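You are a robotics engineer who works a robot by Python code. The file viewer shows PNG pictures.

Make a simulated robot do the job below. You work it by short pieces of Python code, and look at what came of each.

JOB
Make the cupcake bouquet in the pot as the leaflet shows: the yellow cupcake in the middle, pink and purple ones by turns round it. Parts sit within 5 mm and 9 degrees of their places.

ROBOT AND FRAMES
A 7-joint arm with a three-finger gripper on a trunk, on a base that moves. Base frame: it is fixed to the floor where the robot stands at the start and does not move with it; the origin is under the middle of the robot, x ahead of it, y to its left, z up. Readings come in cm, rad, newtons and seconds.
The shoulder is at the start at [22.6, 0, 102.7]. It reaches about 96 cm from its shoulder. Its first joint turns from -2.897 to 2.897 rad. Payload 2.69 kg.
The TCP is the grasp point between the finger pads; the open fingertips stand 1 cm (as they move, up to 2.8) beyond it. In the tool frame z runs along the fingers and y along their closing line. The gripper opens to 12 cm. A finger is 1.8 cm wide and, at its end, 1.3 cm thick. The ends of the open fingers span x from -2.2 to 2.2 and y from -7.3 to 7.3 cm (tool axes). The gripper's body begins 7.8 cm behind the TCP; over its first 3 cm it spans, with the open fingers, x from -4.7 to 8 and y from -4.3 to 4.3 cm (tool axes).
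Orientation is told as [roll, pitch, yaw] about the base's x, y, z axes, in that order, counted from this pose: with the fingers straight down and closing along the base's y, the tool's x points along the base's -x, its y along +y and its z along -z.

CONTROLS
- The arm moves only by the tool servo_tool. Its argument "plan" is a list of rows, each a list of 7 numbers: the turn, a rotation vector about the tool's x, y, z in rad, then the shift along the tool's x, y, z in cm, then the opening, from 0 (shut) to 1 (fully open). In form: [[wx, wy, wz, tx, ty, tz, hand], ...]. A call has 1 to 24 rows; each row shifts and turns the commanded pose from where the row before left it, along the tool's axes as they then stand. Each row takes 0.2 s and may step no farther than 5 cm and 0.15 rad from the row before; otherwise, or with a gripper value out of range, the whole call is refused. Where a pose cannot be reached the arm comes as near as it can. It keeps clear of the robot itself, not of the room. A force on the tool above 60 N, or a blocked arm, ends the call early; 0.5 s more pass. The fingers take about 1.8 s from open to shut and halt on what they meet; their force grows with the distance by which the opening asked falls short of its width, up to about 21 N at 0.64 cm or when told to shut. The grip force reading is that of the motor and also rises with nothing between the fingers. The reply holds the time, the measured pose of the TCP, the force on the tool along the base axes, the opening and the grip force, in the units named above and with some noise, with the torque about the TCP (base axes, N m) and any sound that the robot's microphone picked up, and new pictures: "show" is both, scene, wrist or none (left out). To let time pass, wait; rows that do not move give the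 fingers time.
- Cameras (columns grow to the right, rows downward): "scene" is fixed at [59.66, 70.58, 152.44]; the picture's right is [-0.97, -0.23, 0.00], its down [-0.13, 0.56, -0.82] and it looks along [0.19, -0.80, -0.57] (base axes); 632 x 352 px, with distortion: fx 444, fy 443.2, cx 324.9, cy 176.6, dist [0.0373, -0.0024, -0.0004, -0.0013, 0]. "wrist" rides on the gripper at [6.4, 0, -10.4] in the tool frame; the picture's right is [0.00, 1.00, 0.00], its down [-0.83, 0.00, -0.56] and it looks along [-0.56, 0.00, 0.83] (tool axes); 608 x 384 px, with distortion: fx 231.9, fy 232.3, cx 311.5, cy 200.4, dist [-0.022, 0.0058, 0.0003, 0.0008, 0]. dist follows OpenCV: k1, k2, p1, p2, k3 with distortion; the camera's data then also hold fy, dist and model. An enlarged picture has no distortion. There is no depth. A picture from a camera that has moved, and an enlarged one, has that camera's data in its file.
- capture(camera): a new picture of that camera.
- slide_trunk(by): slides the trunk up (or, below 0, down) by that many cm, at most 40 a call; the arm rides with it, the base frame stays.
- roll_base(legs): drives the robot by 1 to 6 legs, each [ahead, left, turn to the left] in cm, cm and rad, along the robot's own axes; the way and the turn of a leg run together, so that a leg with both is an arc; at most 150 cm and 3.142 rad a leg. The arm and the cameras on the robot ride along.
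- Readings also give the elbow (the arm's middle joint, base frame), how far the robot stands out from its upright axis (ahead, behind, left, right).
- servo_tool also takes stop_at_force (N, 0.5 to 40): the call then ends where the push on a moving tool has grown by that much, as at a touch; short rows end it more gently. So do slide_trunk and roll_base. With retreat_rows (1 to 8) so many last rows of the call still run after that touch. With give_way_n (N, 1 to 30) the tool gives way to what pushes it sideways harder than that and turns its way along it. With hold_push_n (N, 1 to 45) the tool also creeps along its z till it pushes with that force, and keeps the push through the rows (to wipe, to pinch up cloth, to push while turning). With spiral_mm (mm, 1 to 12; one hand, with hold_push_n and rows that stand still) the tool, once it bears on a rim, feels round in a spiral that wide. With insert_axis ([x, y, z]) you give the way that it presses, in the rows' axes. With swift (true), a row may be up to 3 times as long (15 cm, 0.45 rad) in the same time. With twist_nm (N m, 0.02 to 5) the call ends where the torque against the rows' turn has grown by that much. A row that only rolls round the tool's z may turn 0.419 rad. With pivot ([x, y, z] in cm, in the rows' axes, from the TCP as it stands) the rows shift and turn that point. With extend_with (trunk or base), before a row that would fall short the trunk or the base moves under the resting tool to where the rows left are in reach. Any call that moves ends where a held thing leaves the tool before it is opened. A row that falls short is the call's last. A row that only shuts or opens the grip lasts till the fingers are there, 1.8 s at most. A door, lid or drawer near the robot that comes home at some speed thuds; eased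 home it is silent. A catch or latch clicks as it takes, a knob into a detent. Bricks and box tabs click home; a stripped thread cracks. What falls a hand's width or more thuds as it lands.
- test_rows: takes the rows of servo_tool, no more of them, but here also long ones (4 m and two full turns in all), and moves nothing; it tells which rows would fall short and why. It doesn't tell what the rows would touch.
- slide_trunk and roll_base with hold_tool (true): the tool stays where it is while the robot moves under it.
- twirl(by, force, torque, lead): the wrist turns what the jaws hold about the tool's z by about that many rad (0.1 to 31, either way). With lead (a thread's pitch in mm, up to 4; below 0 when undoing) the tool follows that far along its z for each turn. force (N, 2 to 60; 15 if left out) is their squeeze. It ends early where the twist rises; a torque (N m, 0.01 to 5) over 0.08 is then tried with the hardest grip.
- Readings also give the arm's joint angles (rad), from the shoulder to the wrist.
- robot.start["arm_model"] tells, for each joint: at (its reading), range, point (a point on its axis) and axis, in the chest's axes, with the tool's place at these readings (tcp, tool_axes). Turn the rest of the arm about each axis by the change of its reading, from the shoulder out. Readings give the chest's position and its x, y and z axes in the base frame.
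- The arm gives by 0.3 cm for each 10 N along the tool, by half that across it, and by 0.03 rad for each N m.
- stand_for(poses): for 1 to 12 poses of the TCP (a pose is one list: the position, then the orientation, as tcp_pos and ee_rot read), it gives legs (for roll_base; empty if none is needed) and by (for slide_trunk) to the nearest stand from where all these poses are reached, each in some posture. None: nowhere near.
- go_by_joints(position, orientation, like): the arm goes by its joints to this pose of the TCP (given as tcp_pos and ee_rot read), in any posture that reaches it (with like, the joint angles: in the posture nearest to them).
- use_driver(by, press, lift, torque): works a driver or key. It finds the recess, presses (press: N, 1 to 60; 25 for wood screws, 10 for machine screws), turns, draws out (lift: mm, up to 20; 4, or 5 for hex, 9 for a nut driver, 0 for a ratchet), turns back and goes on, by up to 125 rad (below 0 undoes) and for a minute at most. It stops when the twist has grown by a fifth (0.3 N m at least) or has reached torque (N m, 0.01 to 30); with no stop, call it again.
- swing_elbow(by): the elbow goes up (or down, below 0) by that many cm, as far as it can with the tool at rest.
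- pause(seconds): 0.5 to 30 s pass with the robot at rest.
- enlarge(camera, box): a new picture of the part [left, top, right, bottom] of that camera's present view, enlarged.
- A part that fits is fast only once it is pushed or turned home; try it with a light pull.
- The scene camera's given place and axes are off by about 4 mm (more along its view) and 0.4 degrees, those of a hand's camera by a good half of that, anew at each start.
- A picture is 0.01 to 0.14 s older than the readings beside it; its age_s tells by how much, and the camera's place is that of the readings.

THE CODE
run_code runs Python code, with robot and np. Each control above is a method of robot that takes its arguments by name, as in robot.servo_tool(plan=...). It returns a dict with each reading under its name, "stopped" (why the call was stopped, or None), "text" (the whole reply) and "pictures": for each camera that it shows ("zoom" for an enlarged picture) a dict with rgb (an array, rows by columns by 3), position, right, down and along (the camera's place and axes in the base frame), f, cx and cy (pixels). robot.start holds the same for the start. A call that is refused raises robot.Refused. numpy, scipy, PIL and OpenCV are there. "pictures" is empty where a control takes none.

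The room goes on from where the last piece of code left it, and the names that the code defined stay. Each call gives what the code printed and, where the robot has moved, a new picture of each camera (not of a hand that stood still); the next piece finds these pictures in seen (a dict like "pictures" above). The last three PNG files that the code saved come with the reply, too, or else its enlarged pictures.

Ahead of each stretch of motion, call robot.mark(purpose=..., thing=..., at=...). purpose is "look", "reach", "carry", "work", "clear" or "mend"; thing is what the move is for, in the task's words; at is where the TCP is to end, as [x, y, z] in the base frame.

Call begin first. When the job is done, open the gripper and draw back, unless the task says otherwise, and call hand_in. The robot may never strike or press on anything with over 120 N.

Request:
begin()

```text
The code runs in /workdir/runs/start0.
clock: 0.0
tcp_pos: [50.35, 15.19, 100.14]
ee_rot: [0.0, -0.001, -0.001]
contact_force: [-0.6, -0.1, 0.3]
wrist_torque: [-0.02, 0.03, 0.01]
grip_width: 12.02
grip_force: 0.1
joint angles: [-1.618, 1.703, 0.984, 2.236, 1.079, 1.929, 2.393]
elbow: [24.06, 35.41, 109.38]
trunk travel left (down, up): [-60.4, 0.9]
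robot x, y, heading: [0.09, -0.05, 0.003]
stands out: [55.4, 30.6, 42.7, 30.6]
chest position: [12.62, -0.02, 102.78]
chest axes: [[1.0, 0.0, 0.0], [0.0, 1.0, 0.0], [0.0, 0.0, 1.0]]
at 0 s; pictures: scene, wrist
```

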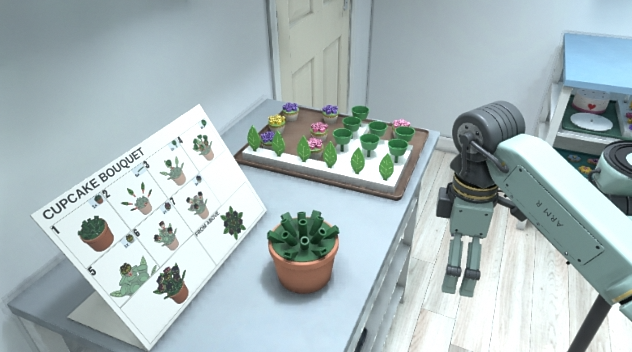

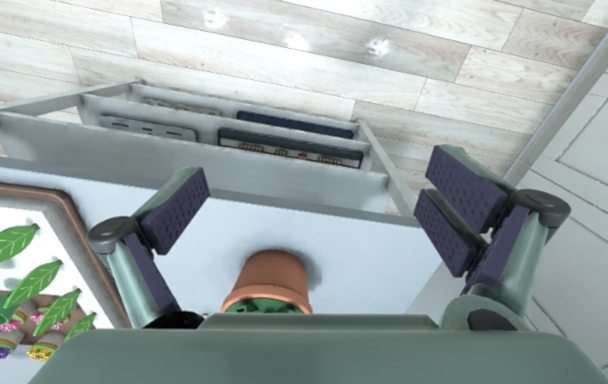

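```python
from PIL import Image
import json
print(robot.start.keys())
print(robot.start['arm_model'])
print(robot.start['text'])
def sv(r,name,key='zoom'):
    Image.fromarray(r['pictures'][key]['rgb']).save(name)
r=robot.enlarge(camera='scene',box=[20,95,280,352]); sv(r,'a.png'); print({k:v for k,v in r['pictures']['zoom'].items() if k!='rgb'}, r['pictures']['zoom']['rgb'].shape)
r=robot.enlarge(camera='scene',box=[225,90,435,210]); sv(r,'b.png')
r=robot.enlarge(camera='scene',box=[250,195,355,300]); sv(r,'c.png')
```

```text
dict_keys(['stopped', 'text', 'clock', 'tcp_pos', 'ee_rot', 'contact_force', 'wrist_torque', 'grip_width', 'grip_force', 'joint angles', 'elbow', 'trunk travel left (down, up)', 'robot x, y, heading', 'stands out', 'chest position', 'chest axes', 'pictures', 'arm_model'])
{'at': [-1.6174, 1.70274, 0.98489, 2.23629, 1.07931, 1.92824, 2.39215], 'range': [[-2.86234, 2.86234], [-1.15192, 2.16421], [-2.56563, 2.56563], [0.03491, 2.56563], [-2.86234, 2.86234], [-2.00713, 2.00713], [-3.00197, 3.00197]], 'point': [[10.0, 0.0, 10.0], [10.0, 0.0, 0.0], [9.5, 10.69, 1.42], [11.28, 35.53, 6.67], [20.88, 30.85, 12.26], [37.67, 15.23, 20.83], [37.67, 15.23, 13.83]], 'axis': [[0.0, 0.0, -1.0], [0.9989, 0.0466, 0.0], [-0.0462, 0.9902, 0.1316], [0.5473, 0.1354, -0.8259], [0.6859, -0.6381, 0.3499], [0.6811, 0.7321, 0.0], [0.0, 0.0, -1.0]], 'slides': [False, False, False, False, False, False, False], 'tcp': [37.67, 15.23, -2.71], 'tool_axes': [[-1.0, -0.0001, 0.0], [-0.0001, 1.0, 0.0], [0.0, 0.0, -1.0]]}
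clock: 0.0
tcp_pos: [50.35, 15.19, 100.14]
ee_rot: [0.0, -0.001, -0.001]
contact_force: [-0.6, -0.1, 0.3]
wrist_torque: [-0.02, 0.03, 0.01]
grip_width: 12.02
grip_force: 0.1
joint angles: [-1.618, 1.703, 0.984, 2.236, 1.079, 1.929, 2.393]
elbow: [24.06, 35.41, 109.38]
trunk travel left (down, up): [-60.4, 0.9]
robot x, y, heading: [0.09, -0.05, 0.003]
stands out: [55.4, 30.6, 42.7, 30.6]
chest position: [12.62, -0.02, 102.78]
chest axes: [[1.0, 0.0, 0.0], [0.0, 1.0, 0.0], [0.0, 0.0, 1.0]]
{'position': array([ 59.66,  70.58, 152.44]), 'right': array([-0.9737, -0.2278,  0.    ]), 'down': array([-0.1303,  0.5569, -0.8203]), 'along': array([ 0.1868, -0.7988, -0.5719]), 'f': 608.4, 'cx': 437.8, 'cy': 111.7, 'age_s': 0.028} (351, 632, 3)
at 0 s; pictures: a.png, b.png, c.png
```

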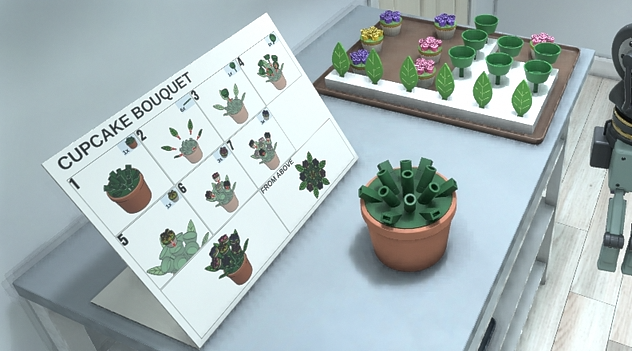

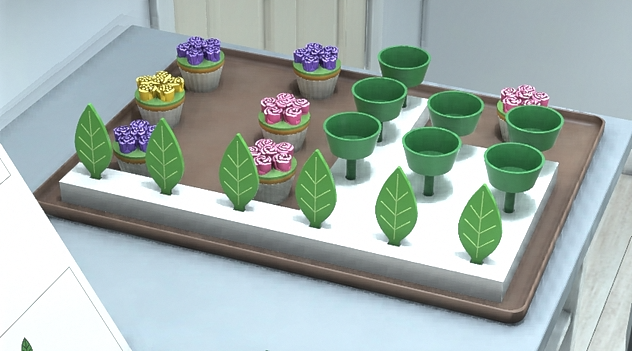

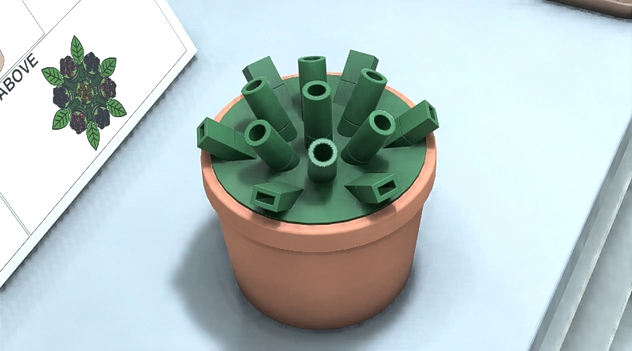

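```python
r=robot.enlarge(camera='scene',box=[65,160,175,260]); sv(r,'a.png')
r=robot.enlarge(camera='scene',box=[145,105,255,205]); sv(r,'b.png')
r=robot.enlarge(camera='scene',box=[100,210,210,315]); sv(r,'c.png')
```

```text
at 0 s; pictures: a.png, b.png, c.png
```

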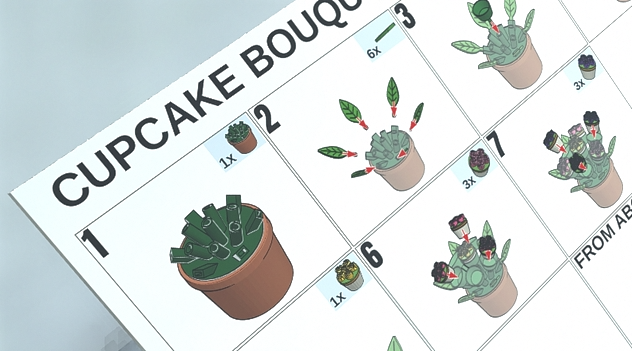

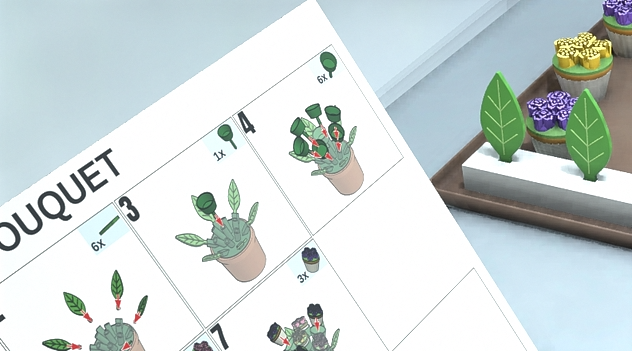

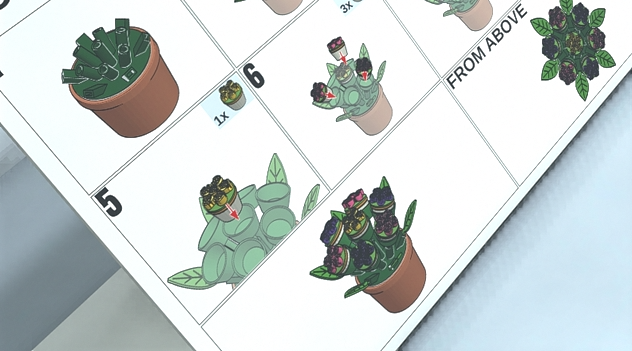

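```python
import cv2
def cam(p): return {k:(np.array(v,float) if k in('position','right','down','along') else v) for k,v in p.items()}
def ray(p,u,v):
    if 'dist' in p:
        K=np.array([[p['f'],0,p['cx']],[0,p.get('fy',p['f']),p['cy']],[0,0,1]])
        x,y=cv2.undistortPoints(np.array([[[u,v]]],float),K,np.array(p['dist'],float))[0,0]
    else:
        x=(u-p['cx'])/p['f']; y=(v-p['cy'])/p['f']
    d=np.array(p['right'])*x+np.array(p['down'])*y+np.array(p['along'])
    return np.array(p['position'],float), d/np.linalg.norm(d)
def proj(p,X):
    X=np.atleast_2d(np.array(X,float))-np.array(p['position'])
    R=np.array([p['right'],p['down'],p['along']],float)
    c=X@R.T
    x=c[:,0]/c[:,2]; y=c[:,1]/c[:,2]
    if 'dist' in p:
        k1,k2,p1,p2,k3=p['dist']; r2=x*x+y*y; f=1+k1*r2+k2*r2*r2+k3*r2**3
        x,y=x*f+2*p1*x*y+p2*(r2+2*x*x), y*f+p1*(r2+2*y*y)+2*p2*x*y
    return np.stack([p['f']*x+p['cx'],p.get('fy',p['f'])*y+p['cy']],1)
def onz(p,u,v,z):
    o,d=ray(p,u,v); return o+d*(z-o[2])/d[2]
def tri(rs):
    A=np.zeros((3,3));b=np.zeros(3)
    for o,d in rs:
        M=np.eye(3)-np.outer(d,d);A+=M;b+=M@o
    X=np.linalg.solve(A,b)
    return X,[float(np.linalg.norm(np.cross(X-o,d))) for o,d in rs]
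S0=robot.start['pictures']['scene']; W0=robot.start['pictures']['wrist']
print({k:v for k,v in S0.items() if k!='rgb'}); print({k:v for k,v in W0.items() if k!='rgb'})
# mosaic of scene at 6x in undistorted pinhole
def mosaic(camname,box,sc=6,tile=(105,58)):
    pics=[]
    l,t,r_,b=box
    for y in np.arange(t,b,tile[1]-4):
        for x in np.arange(l,r_,tile[0]-4):
            W,H=(632,352) if camname=='scene' else (608,384)
            x0=int(min(x,W-tile[0]));y0=int(min(y,H-tile[1]))
            pics.append(robot.enlarge(camera=camname,box=[x0,y0,x0+tile[0],y0+tile[1]])['pictures']['zoom'])
    return pics
def compose(pics,f=None):
    f=f or max(p['f'] for p in pics)
    ext=[]
    for p in pics:
        h,w=p['rgb'].shape[:2]
        ext.append([(0-p['cx'])/p['f'],(0-p['cy'])/p['f'],(w-1-p['cx'])/p['f'],(h-1-p['cy'])/p['f']])
    ext=np.array(ext); x0,y0=ext[:,0].min(),ext[:,1].min(); x1,y1=ext[:,2].max(),ext[:,3].max()
    W=int((x1-x0)*f);H=int((y1-y0)*f)
    out=np.zeros((H,W,3));wt=np.zeros((H,W,1))
    for p in pics:
        s=f/p['f']; M=np.array([[s,0,-p['cx']*s-x0*f],[0,s,-p['cy']*s-y0*f]])
        m=np.zeros(p['rgb'].shape[:2],np.float32);m[2:-2,2:-2]=1
        mm=cv2.warpAffine(m,M,(W,H))[...,None]
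        out+=cv2.warpAffine(p['rgb'].astype(np.float32),M,(W,H),flags=cv2.INTER_CUBIC)*mm;wt+=mm
    q={k:pics[0][k] for k in('position','right','down','along')}
    q.update(f=f,cx=-x0*f,cy=-y0*f,rgb=np.clip(out/np.maximum(wt,1e-6),0,255).astype(np.uint8))
    return q
LF=compose(mosaic('scene',[25,98,275,352]))
print(LF['rgb'].shape,LF['f'])
Image.fromarray(LF['rgb']).save('a.png')
```

```text
{'position': array([ 59.66,  70.58, 152.44]), 'right': array([-0.9737, -0.2278,  0.    ]), 'down': array([-0.1303,  0.5569, -0.8203]), 'along': array([ 0.1868, -0.7988, -0.5719]), 'f': 444.0, 'cx': 324.9, 'cy': 176.6, 'fy': 443.2, 'dist': array([ 0.0373, -0.0024, -0.0004, -0.0013,  0.    ]), 'model': 'radial', 'age_s': 0.028}
{'position': array([ 44.  ,  15.33, 110.43]), 'right': array([-5.6e-03,  1.0e+00,  1.0e-04]), 'down': array([0.8316, 0.0046, 0.5553]), 'along': array([ 0.5553,  0.0032, -0.8316]), 'f': 231.9, 'cx': 311.5, 'cy': 200.4, 'fy': 232.3, 'dist': array([-0.022 ,  0.0058,  0.0003,  0.0008,  0.    ]), 'model': 'radial', 'age_s': 0.039}
(1544, 1844, 3) 2705.2
at 0 s; pictures: a.png
```

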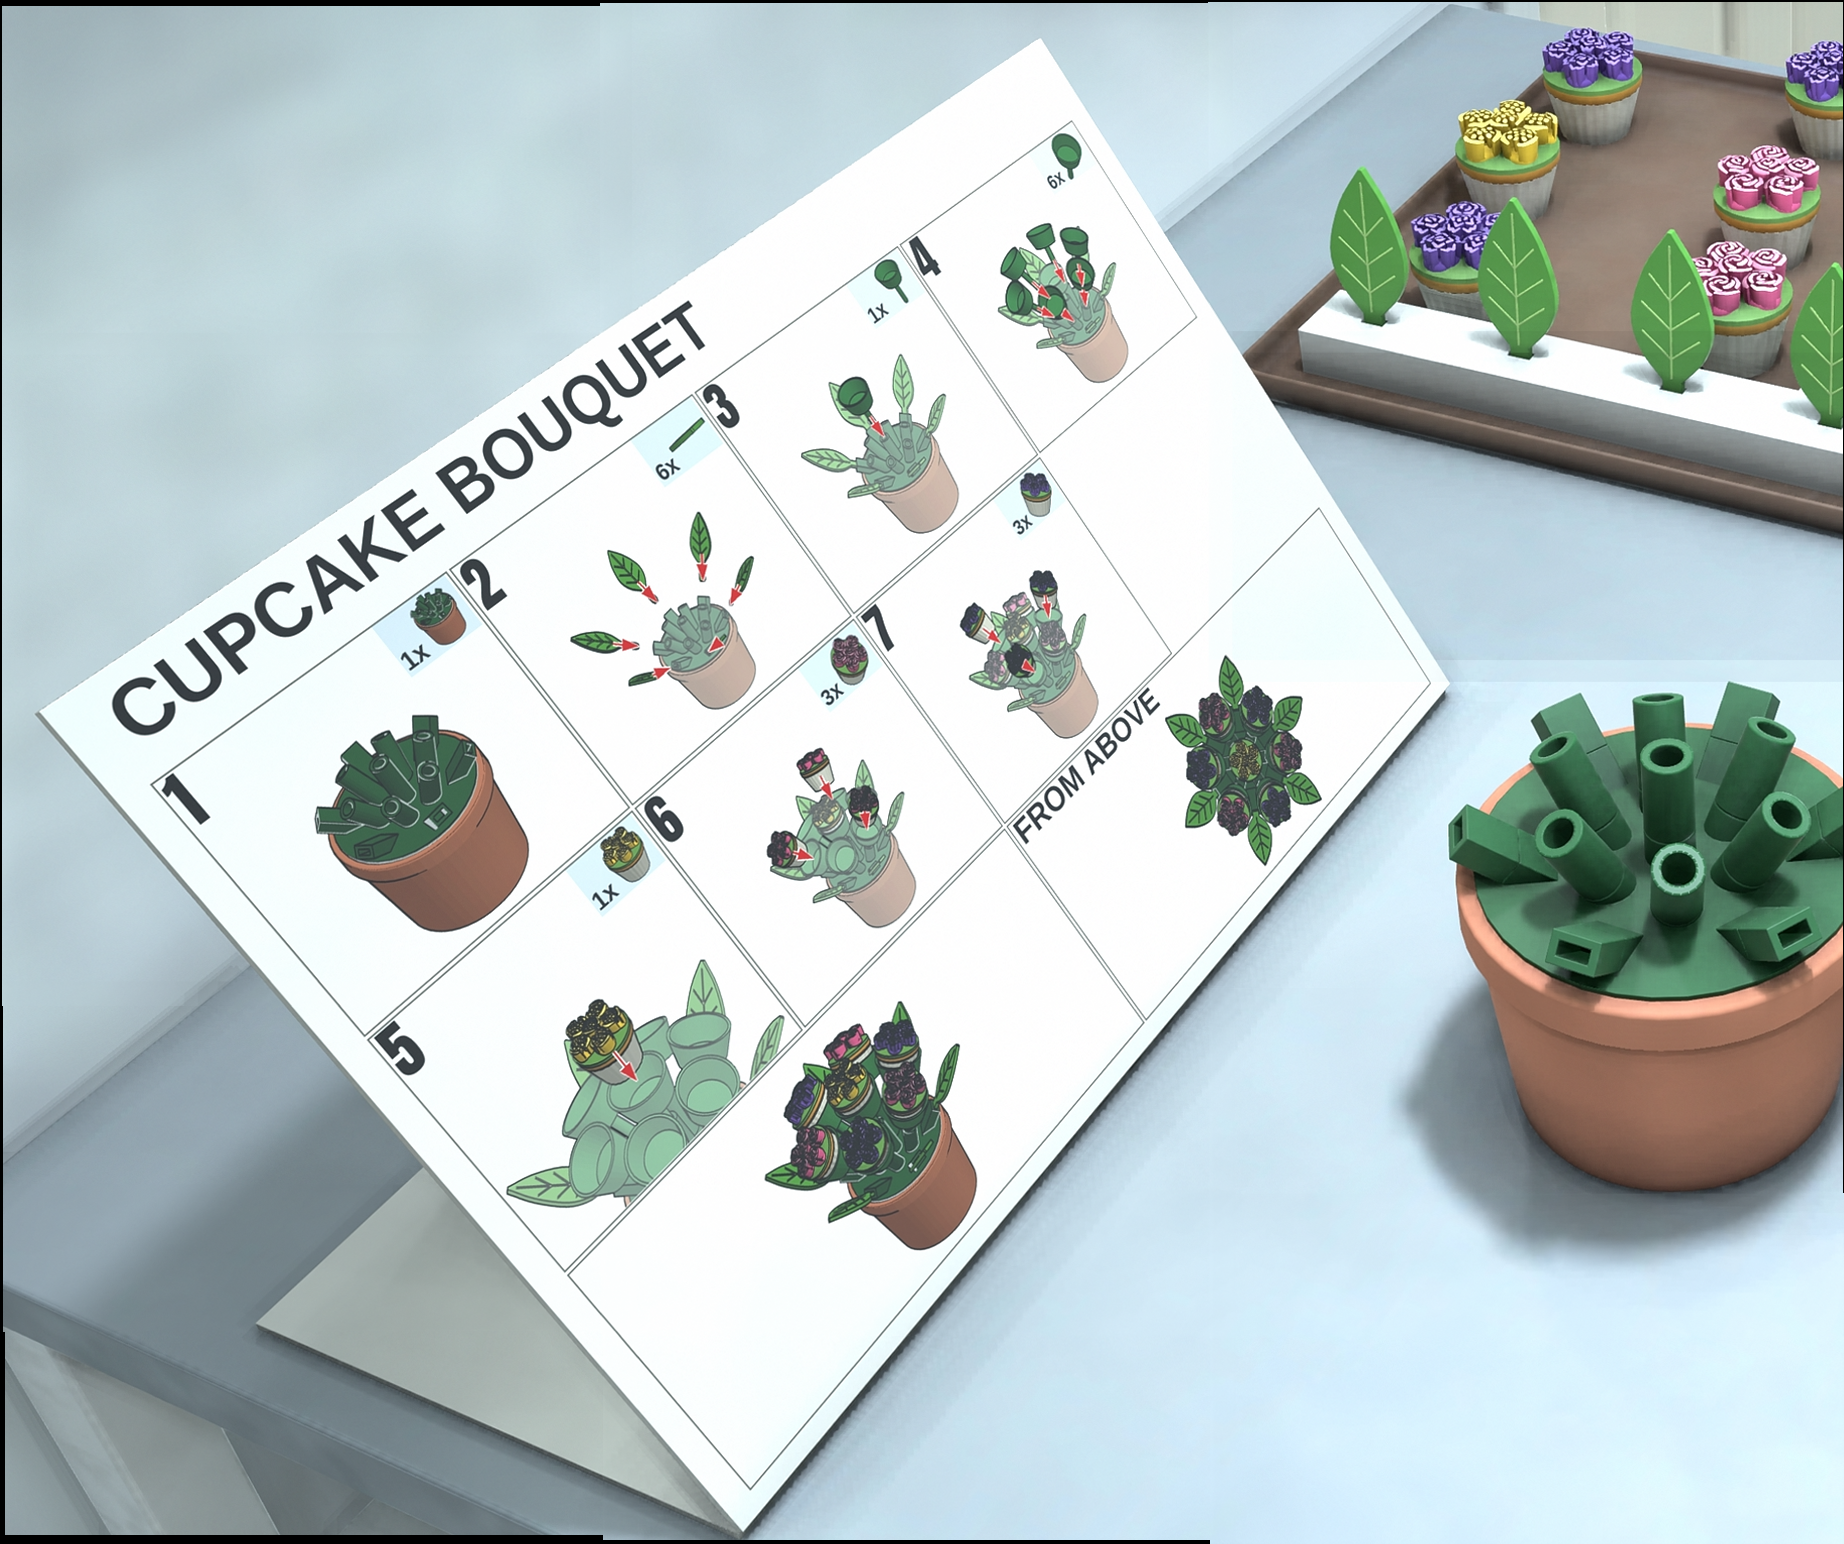

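```python
src=np.float32([[38,712],[1040,39],[1448,686],[745,1530]])
H=cv2.getPerspectiveTransform(src,np.float32([[0,0],[1980,0],[1980,1400],[0,1400]]))
Image.fromarray(cv2.warpPerspective(LF['rgb'],H,(1980,1400),flags=cv2.INTER_CUBIC)).save('a.png')
TR=compose(mosaic('scene',[228,92,430,200]))
Image.fromarray(TR['rgb']).save('b.png')
WM=compose(mosaic('wrist',[0,170,400,384],tile=(102,64)))
Image.fromarray(WM['rgb']).save('c.png')
print(TR['rgb'].shape,WM['rgb'].shape)
```

```text
(676, 1240, 3) (1306, 3002, 3)
at 0 s; pictures: a.png, b.png
```

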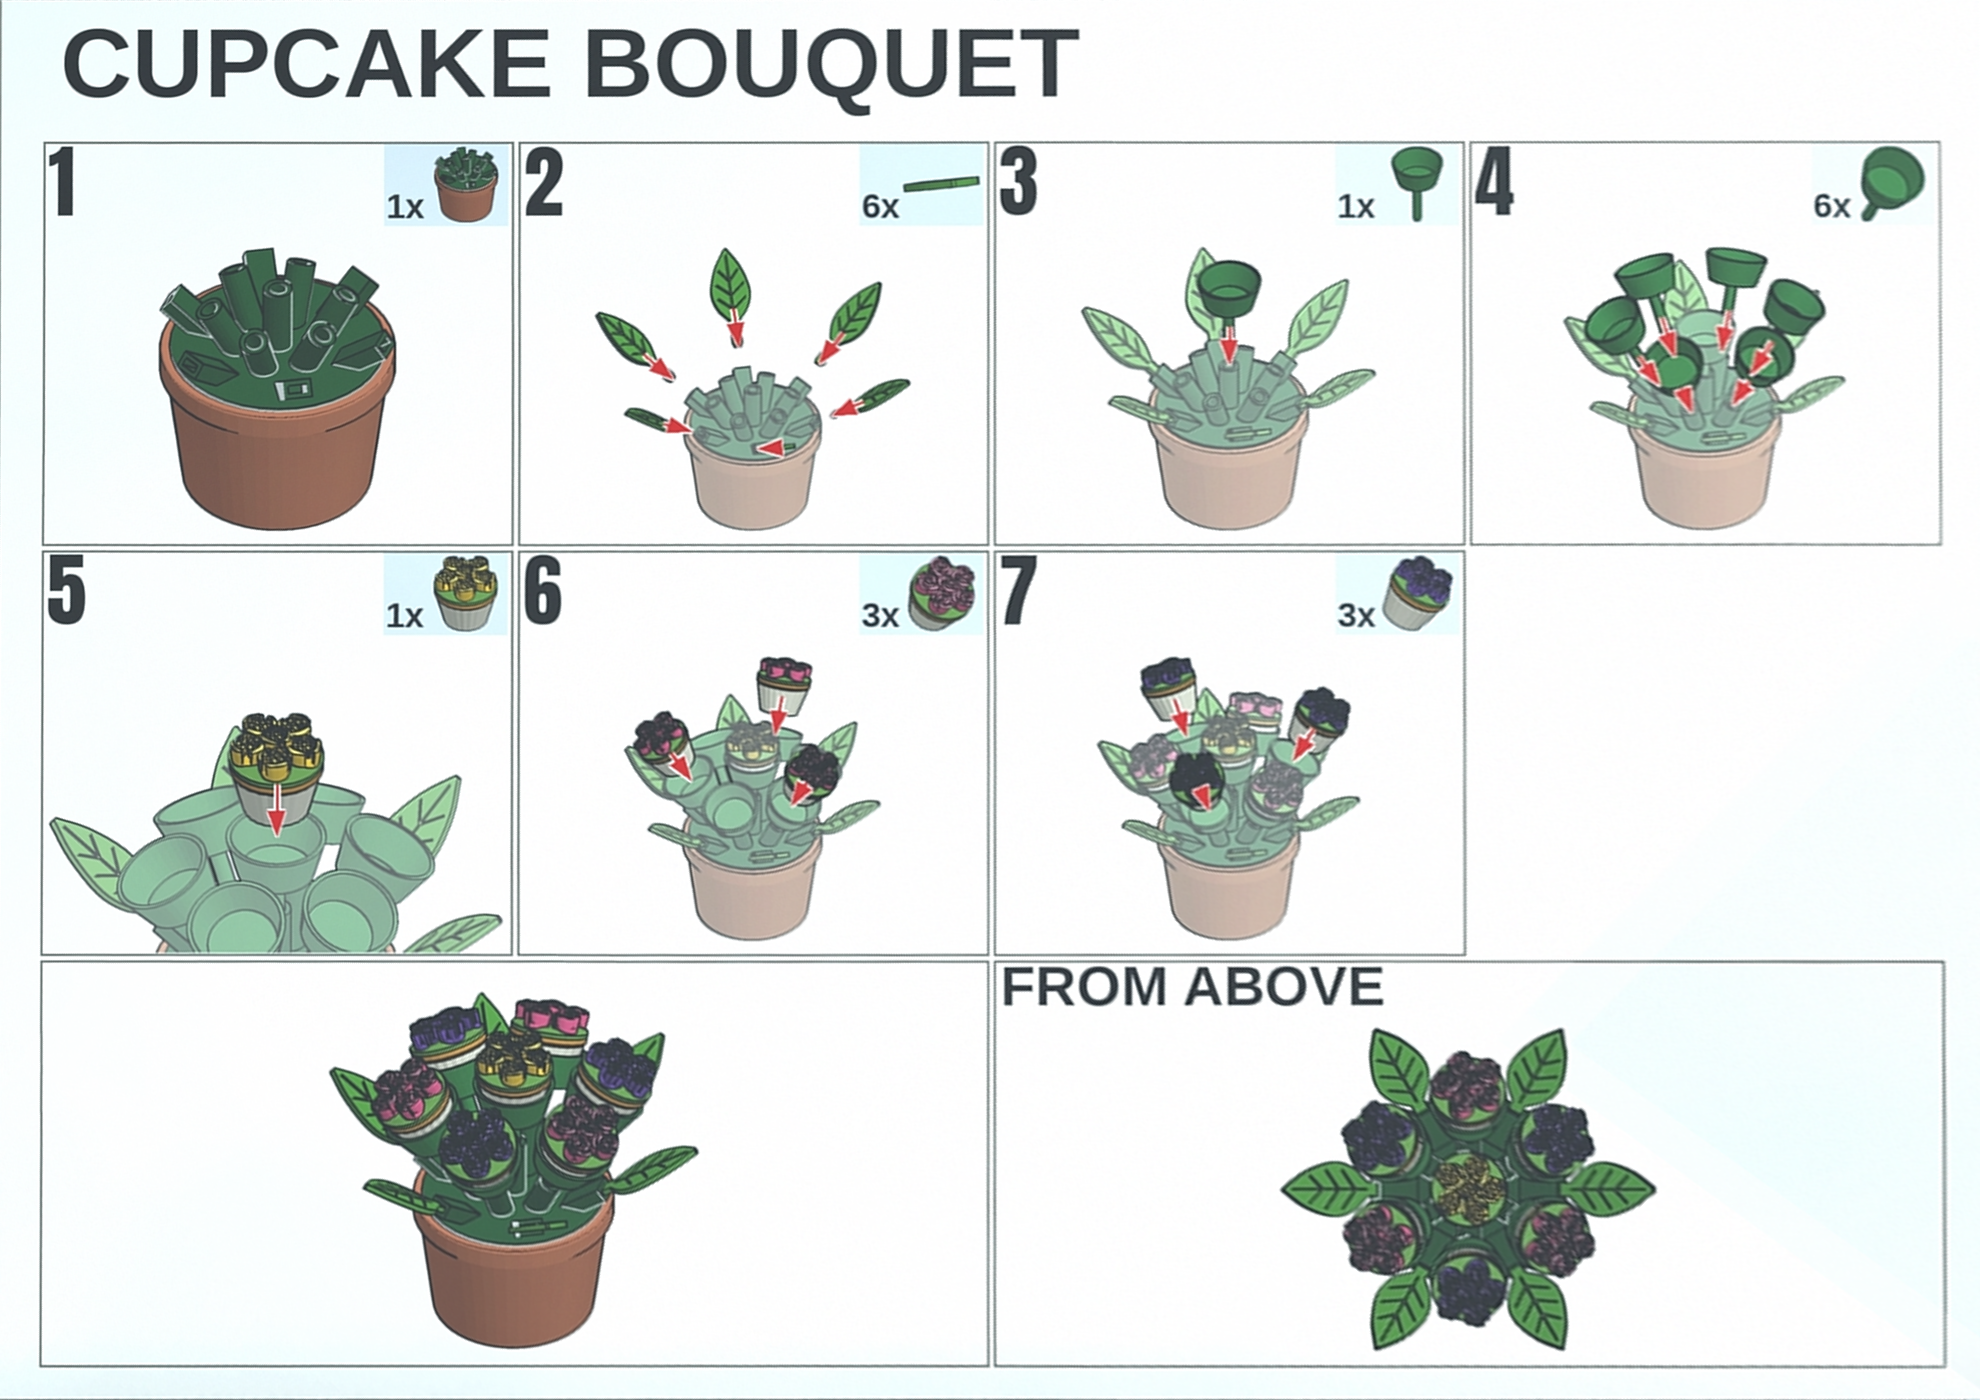

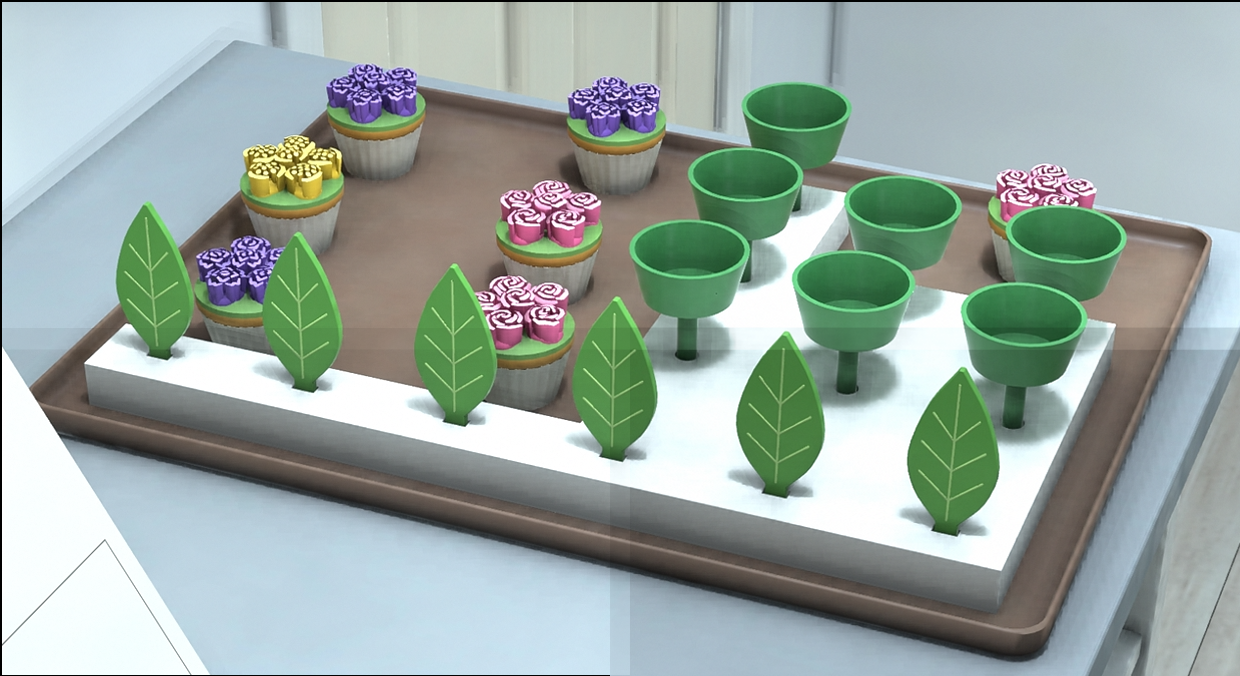

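```python
def crop(p,box,s=1.0):
    l,t,r_,b=[int(x) for x in box]
    im=p['rgb'][t:b,l:r_]
    if s!=1: im=cv2.resize(im,None,fx=s,fy=s,interpolation=cv2.INTER_CUBIC if s>1 else cv2.INTER_AREA)
    q={k:p[k] for k in('position','right','down','along')}
    q.update(f=p['f']*s,cx=(p['cx']-l+0.5)*s-0.5,cy=(p['cy']-t+0.5)*s-0.5,rgb=im); return q
def save(p,n): Image.fromarray(p['rgb'] if isinstance(p,dict) else p).save(n)
WA=crop(WM,[0,0,2100,1306],0.8); save(WA,'a.png')
PZ=compose(mosaic('scene',[255,200,355,300]))
PZ=crop(PZ,[0,0,620,620],2); save(PZ,'b.png')
```

```text
at 0 s; pictures: a.png, b.png
```

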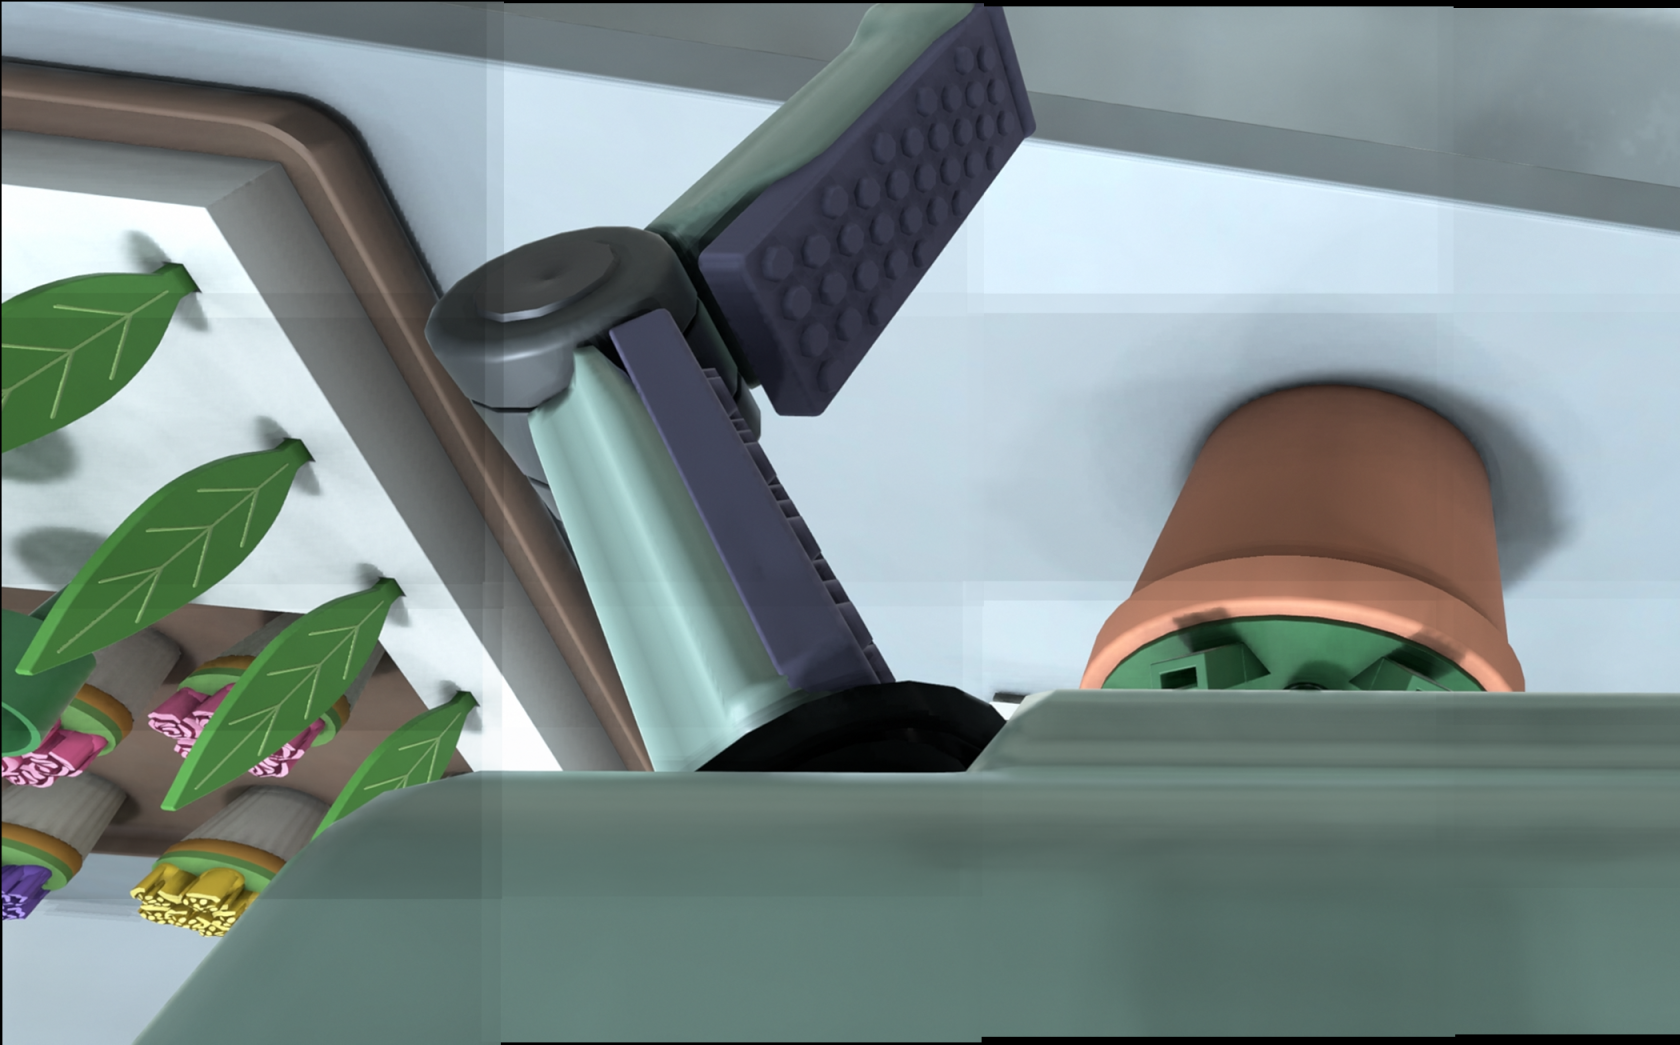

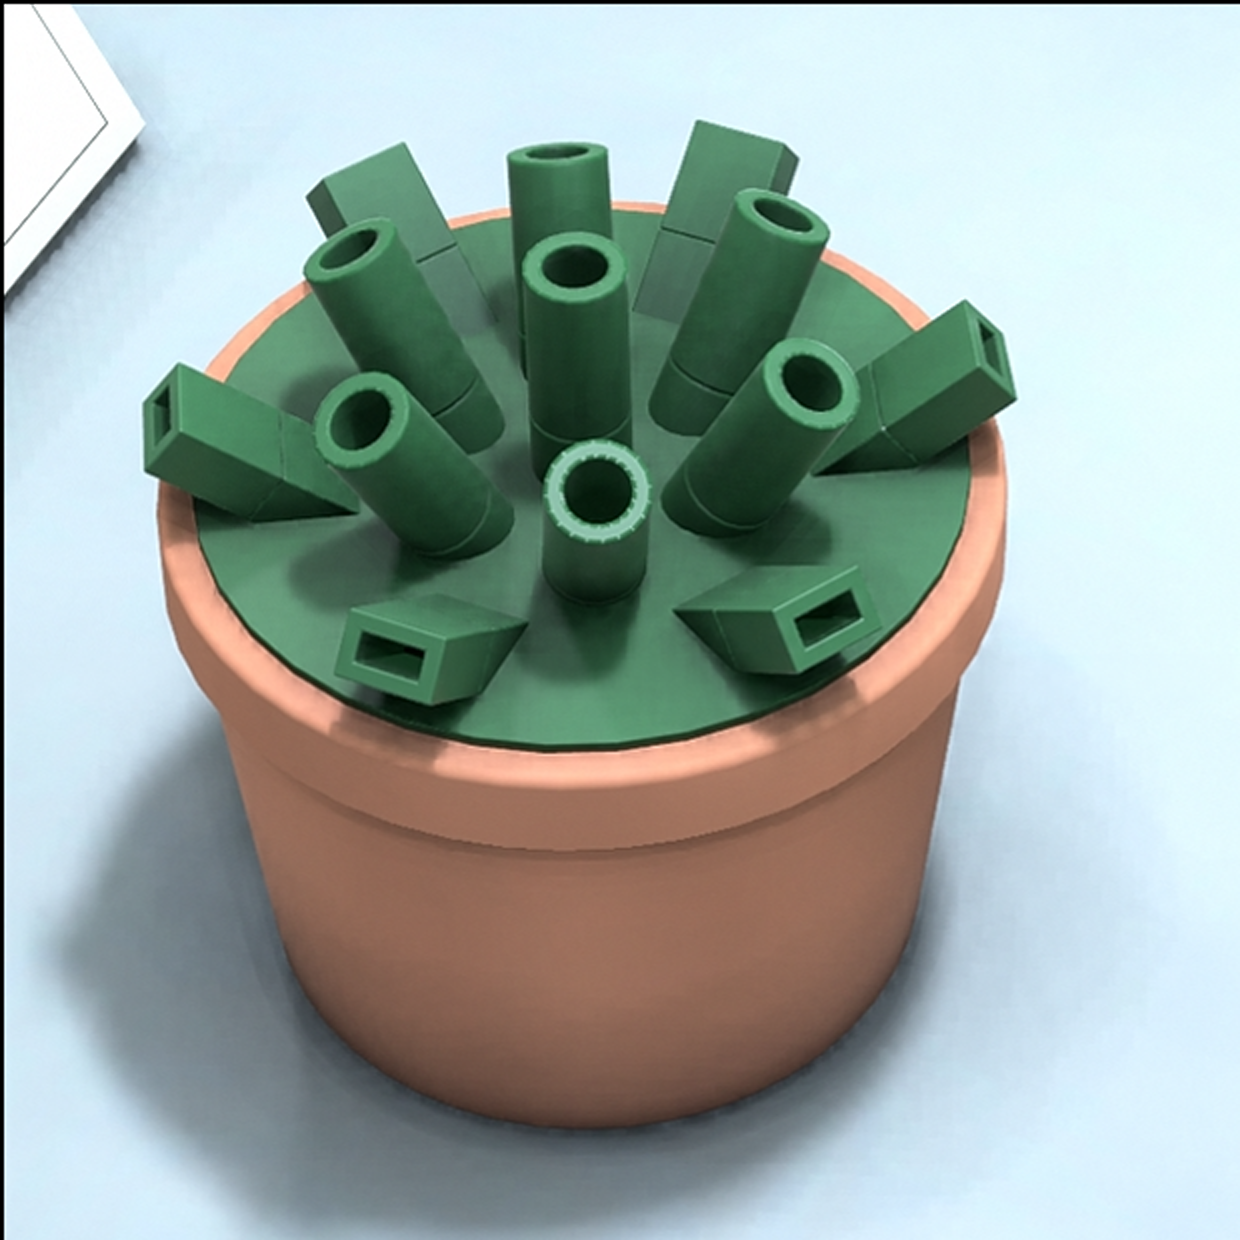

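```python
np.set_printoptions(precision=2,suppress=True,linewidth=150)
for n,a,b in [('foamtop',(208,208),(1001,571)),('foambot',(281,162),(995,612)),('l1b',(187,277),(946,531)),('l2b',(303,450),(776,493)),('l2t',(25,672),(786,333)),('l3b',(395,587),(613,458)),('l3t',(170,807),(617,297)),('l4b',(472,699),(457,423))]:
    print(n,*tri([ray(WA,*a),ray(TR,*b)]))
print('slot',*tri([ray(WA,1178,678),ray(PZ,987,345)]))
```

```text
foamtop [ 63.34 -22.84  84.94] [0.3392683287260362, 0.3392683287260263]
foambot [ 63.39 -23.02  82.55] [0.38381178196966276, 0.3838117819696607]
l1b [ 65.98 -25.26  84.91] [0.35691197095581395, 0.3569119709558179]
l2b [ 73.65 -26.34  84.97] [0.3717491684003667, 0.3717491684003555]
l2t [ 73.7  -26.93  92.91] [0.34561353931020544, 0.34561353931020083]
l3b [ 81.28 -27.44  84.97] [0.35625254201274625, 0.3562525420127609]
l3t [ 81.36 -28.06  92.94] [0.4170707883854356, 0.4170707883854493]
l4b [ 88.85 -28.44  85.06] [0.39626288688445865, 0.39626288688446504]
slot [72.26  6.15 93.89] [0.31412932120593867, 0.314129321205952]
at 0 s; pictures: none, as the robot has not moved
```

```python
from scipy.optimize import least_squares
from scipy.spatial.transform import Rotation as Rot
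def sock(az,tilt):
    r=np.array([np.cos(az),np.sin(az),0]);t=np.array([-np.sin(az),np.cos(az),0]);z=np.array([0,0,1.])
    a=np.sin(tilt)*r+np.cos(tilt)*z; n=-np.cos(tilt)*r+np.sin(tilt)*z
    return r,t,a,n   # radial,tangent,axis,upper face normal
ringpx={0:(597,490),1:(811,384),2:(783,214),3:(558,152),4:(353,249),5:(361,421)}
# leaf k at az0+30+60k ; corners keyed (t sign,n sign)
leafpx={5:{(-1,1):(350,610),(1,1):(446,637),(1,-1):(433,705),(-1,-1):(335,676)},
 0:{(-1,1):(775,611),(1,1):(860,565),(1,-1):(879,622),(-1,-1):(795,673)},
 1:{(1,1):(967,299),(-1,-1):(1017,399),(-1,1):(980,367)},
 2:{(1,1):(697,121),(-1,1):(785,143),(-1,-1):(800,160)},
 3:{(-1,1):(404,143),(1,1):(325,176),(1,-1):(307,196)},
 4:{(-1,1):(179,363),(-1,-1):(143,403),(1,-1):(145,470),(1,1):(180,432)}}
def f(x):
    cx,cy,az0,zc,rr,zr,rl,zl,tl,w,h=x
    C=np.array([cx,cy,0]);res=[proj(PZ,[cx,cy,zc])[0]-(575,266)]
    for k,p in ringpx.items():
        r,_,_,_=sock(az0+k*np.pi/3,0);res.append(proj(PZ,C+rr*r+[0,0,zr])[0]-p)
    for k,d in leafpx.items():
        r,t,a,n=sock(az0+np.pi/6+k*np.pi/3,tl)
        for (st,sn),p in d.items(): res.append(proj(PZ,C+rl*r+[0,0,zl]+st*w*t+sn*h*n)[0]-p)
    return np.r_[np.concatenate(res),(zl-93.9)*100]
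s=least_squares(f,[78,8,1.8,97,4,96,7,94,0.9,0.8,0.5]);print(s.x,np.degrees(s.x[[2,8]]));print(s.fun.round(0))
for n,p in [('leaflet bl',(745,1530)),('br',(1448,686)),('foot',(257,1324)),('table far left',(0,1285)),('tfar',(1450,5))]: print(n,onz(LF,*p,82))
for n,p in [('edge1',(439,132)),('edge2',(349,350))]: print(n,onz(S0,*p,82))
bl=onz(LF,745,1530,82);br=onz(LF,1448,686,82)
def g(x):
    e=(br-bl)/np.linalg.norm(br-bl);nn=np.array([-e[1],e[0],0]);v=x[0]*nn+[0,0,x[1]]
    return np.r_[proj(LF,bl+v)[0]-(38,712),proj(LF,br+v)[0]-(1040,39)]
s2=least_squares(g,[10,25]);print(s2.x,s2.fun,br-bl)
for p in [(947,531),(776,493),(613,458),(457,423),(305,389),(160,357)]: print('leaf',onz(TR,*p,84.95))
for p in [(1013,424),(847,388),(686,355),(742,278),(793,207)]: print('cupstem',onz(TR,*p,84.95))
```

```text
[78.64  8.12  1.92 96.39  4.11 95.35  6.75 93.9   0.93  0.82  0.5 ] [110.02  53.14]
[ 0. -0.  1. -0.  1. -1.  0.  2. -0.  1. -3.  0.  1. -2.  0. -1. -0.  2. -3. -2. -0. -3. -1. -0. -1.  1.  3.  4.  2. -1. -1.  0. -1.  1.  0. -1.  1.
 -1.  0.  1. -1. -1.  0. -1. -2.  3. -0.  1. -1. -1.  2. -1.  1.  1.  0. -2. -0.]
leaflet bl [100.52  31.54  82.  ]
br [ 93.42 -10.06  82.  ]
foot [119.38  28.48  82.  ]
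table far left [128.39  29.05  82.  ]
tfar [114.98 -72.06  82.  ]
edge1 [ 52.48 -60.81  82.  ]
edge2 [66.24 23.6  82.  ]
[15.2  26.16] [ 2.8  -2.15 -2.88  1.49] [ -7.1 -41.6   0. ]
leaf [ 65.93 -25.83  84.95]
leaf [ 73.68 -27.02  84.95]
leaf [ 81.35 -28.1   84.95]
leaf [ 89.   -29.3   84.95]
leaf [ 96.75 -30.5   84.95]
leaf [104.42 -31.66  84.95]
cupstem [ 63.98 -35.06  84.95]
cupstem [ 71.91 -36.41  84.95]
cupstem [ 79.88 -37.59  84.95]
cupstem [ 78.59 -45.48  84.95]
cupstem [ 77.33 -53.43  84.95]
at 0 s; pictures: none, as the robot has not moved
```

```python
HZ=compose(mosaic('scene',[425,95,625,310]))
save(HZ,'a.png');print(HZ['rgb'].shape)
WF=compose(mosaic('wrist',[395,130,595,345],tile=(102,64)))
save(crop(WF,[0,0,WF['rgb'].shape[1],WF['rgb'].shape[0]],0.7),'b.png')
import inspect
print([m for m in dir(robot) if not m.startswith('_')])
```

```text
(1334, 1236, 3)
['Refused', 'start']
at 0 s; pictures: a.png, b.png
```

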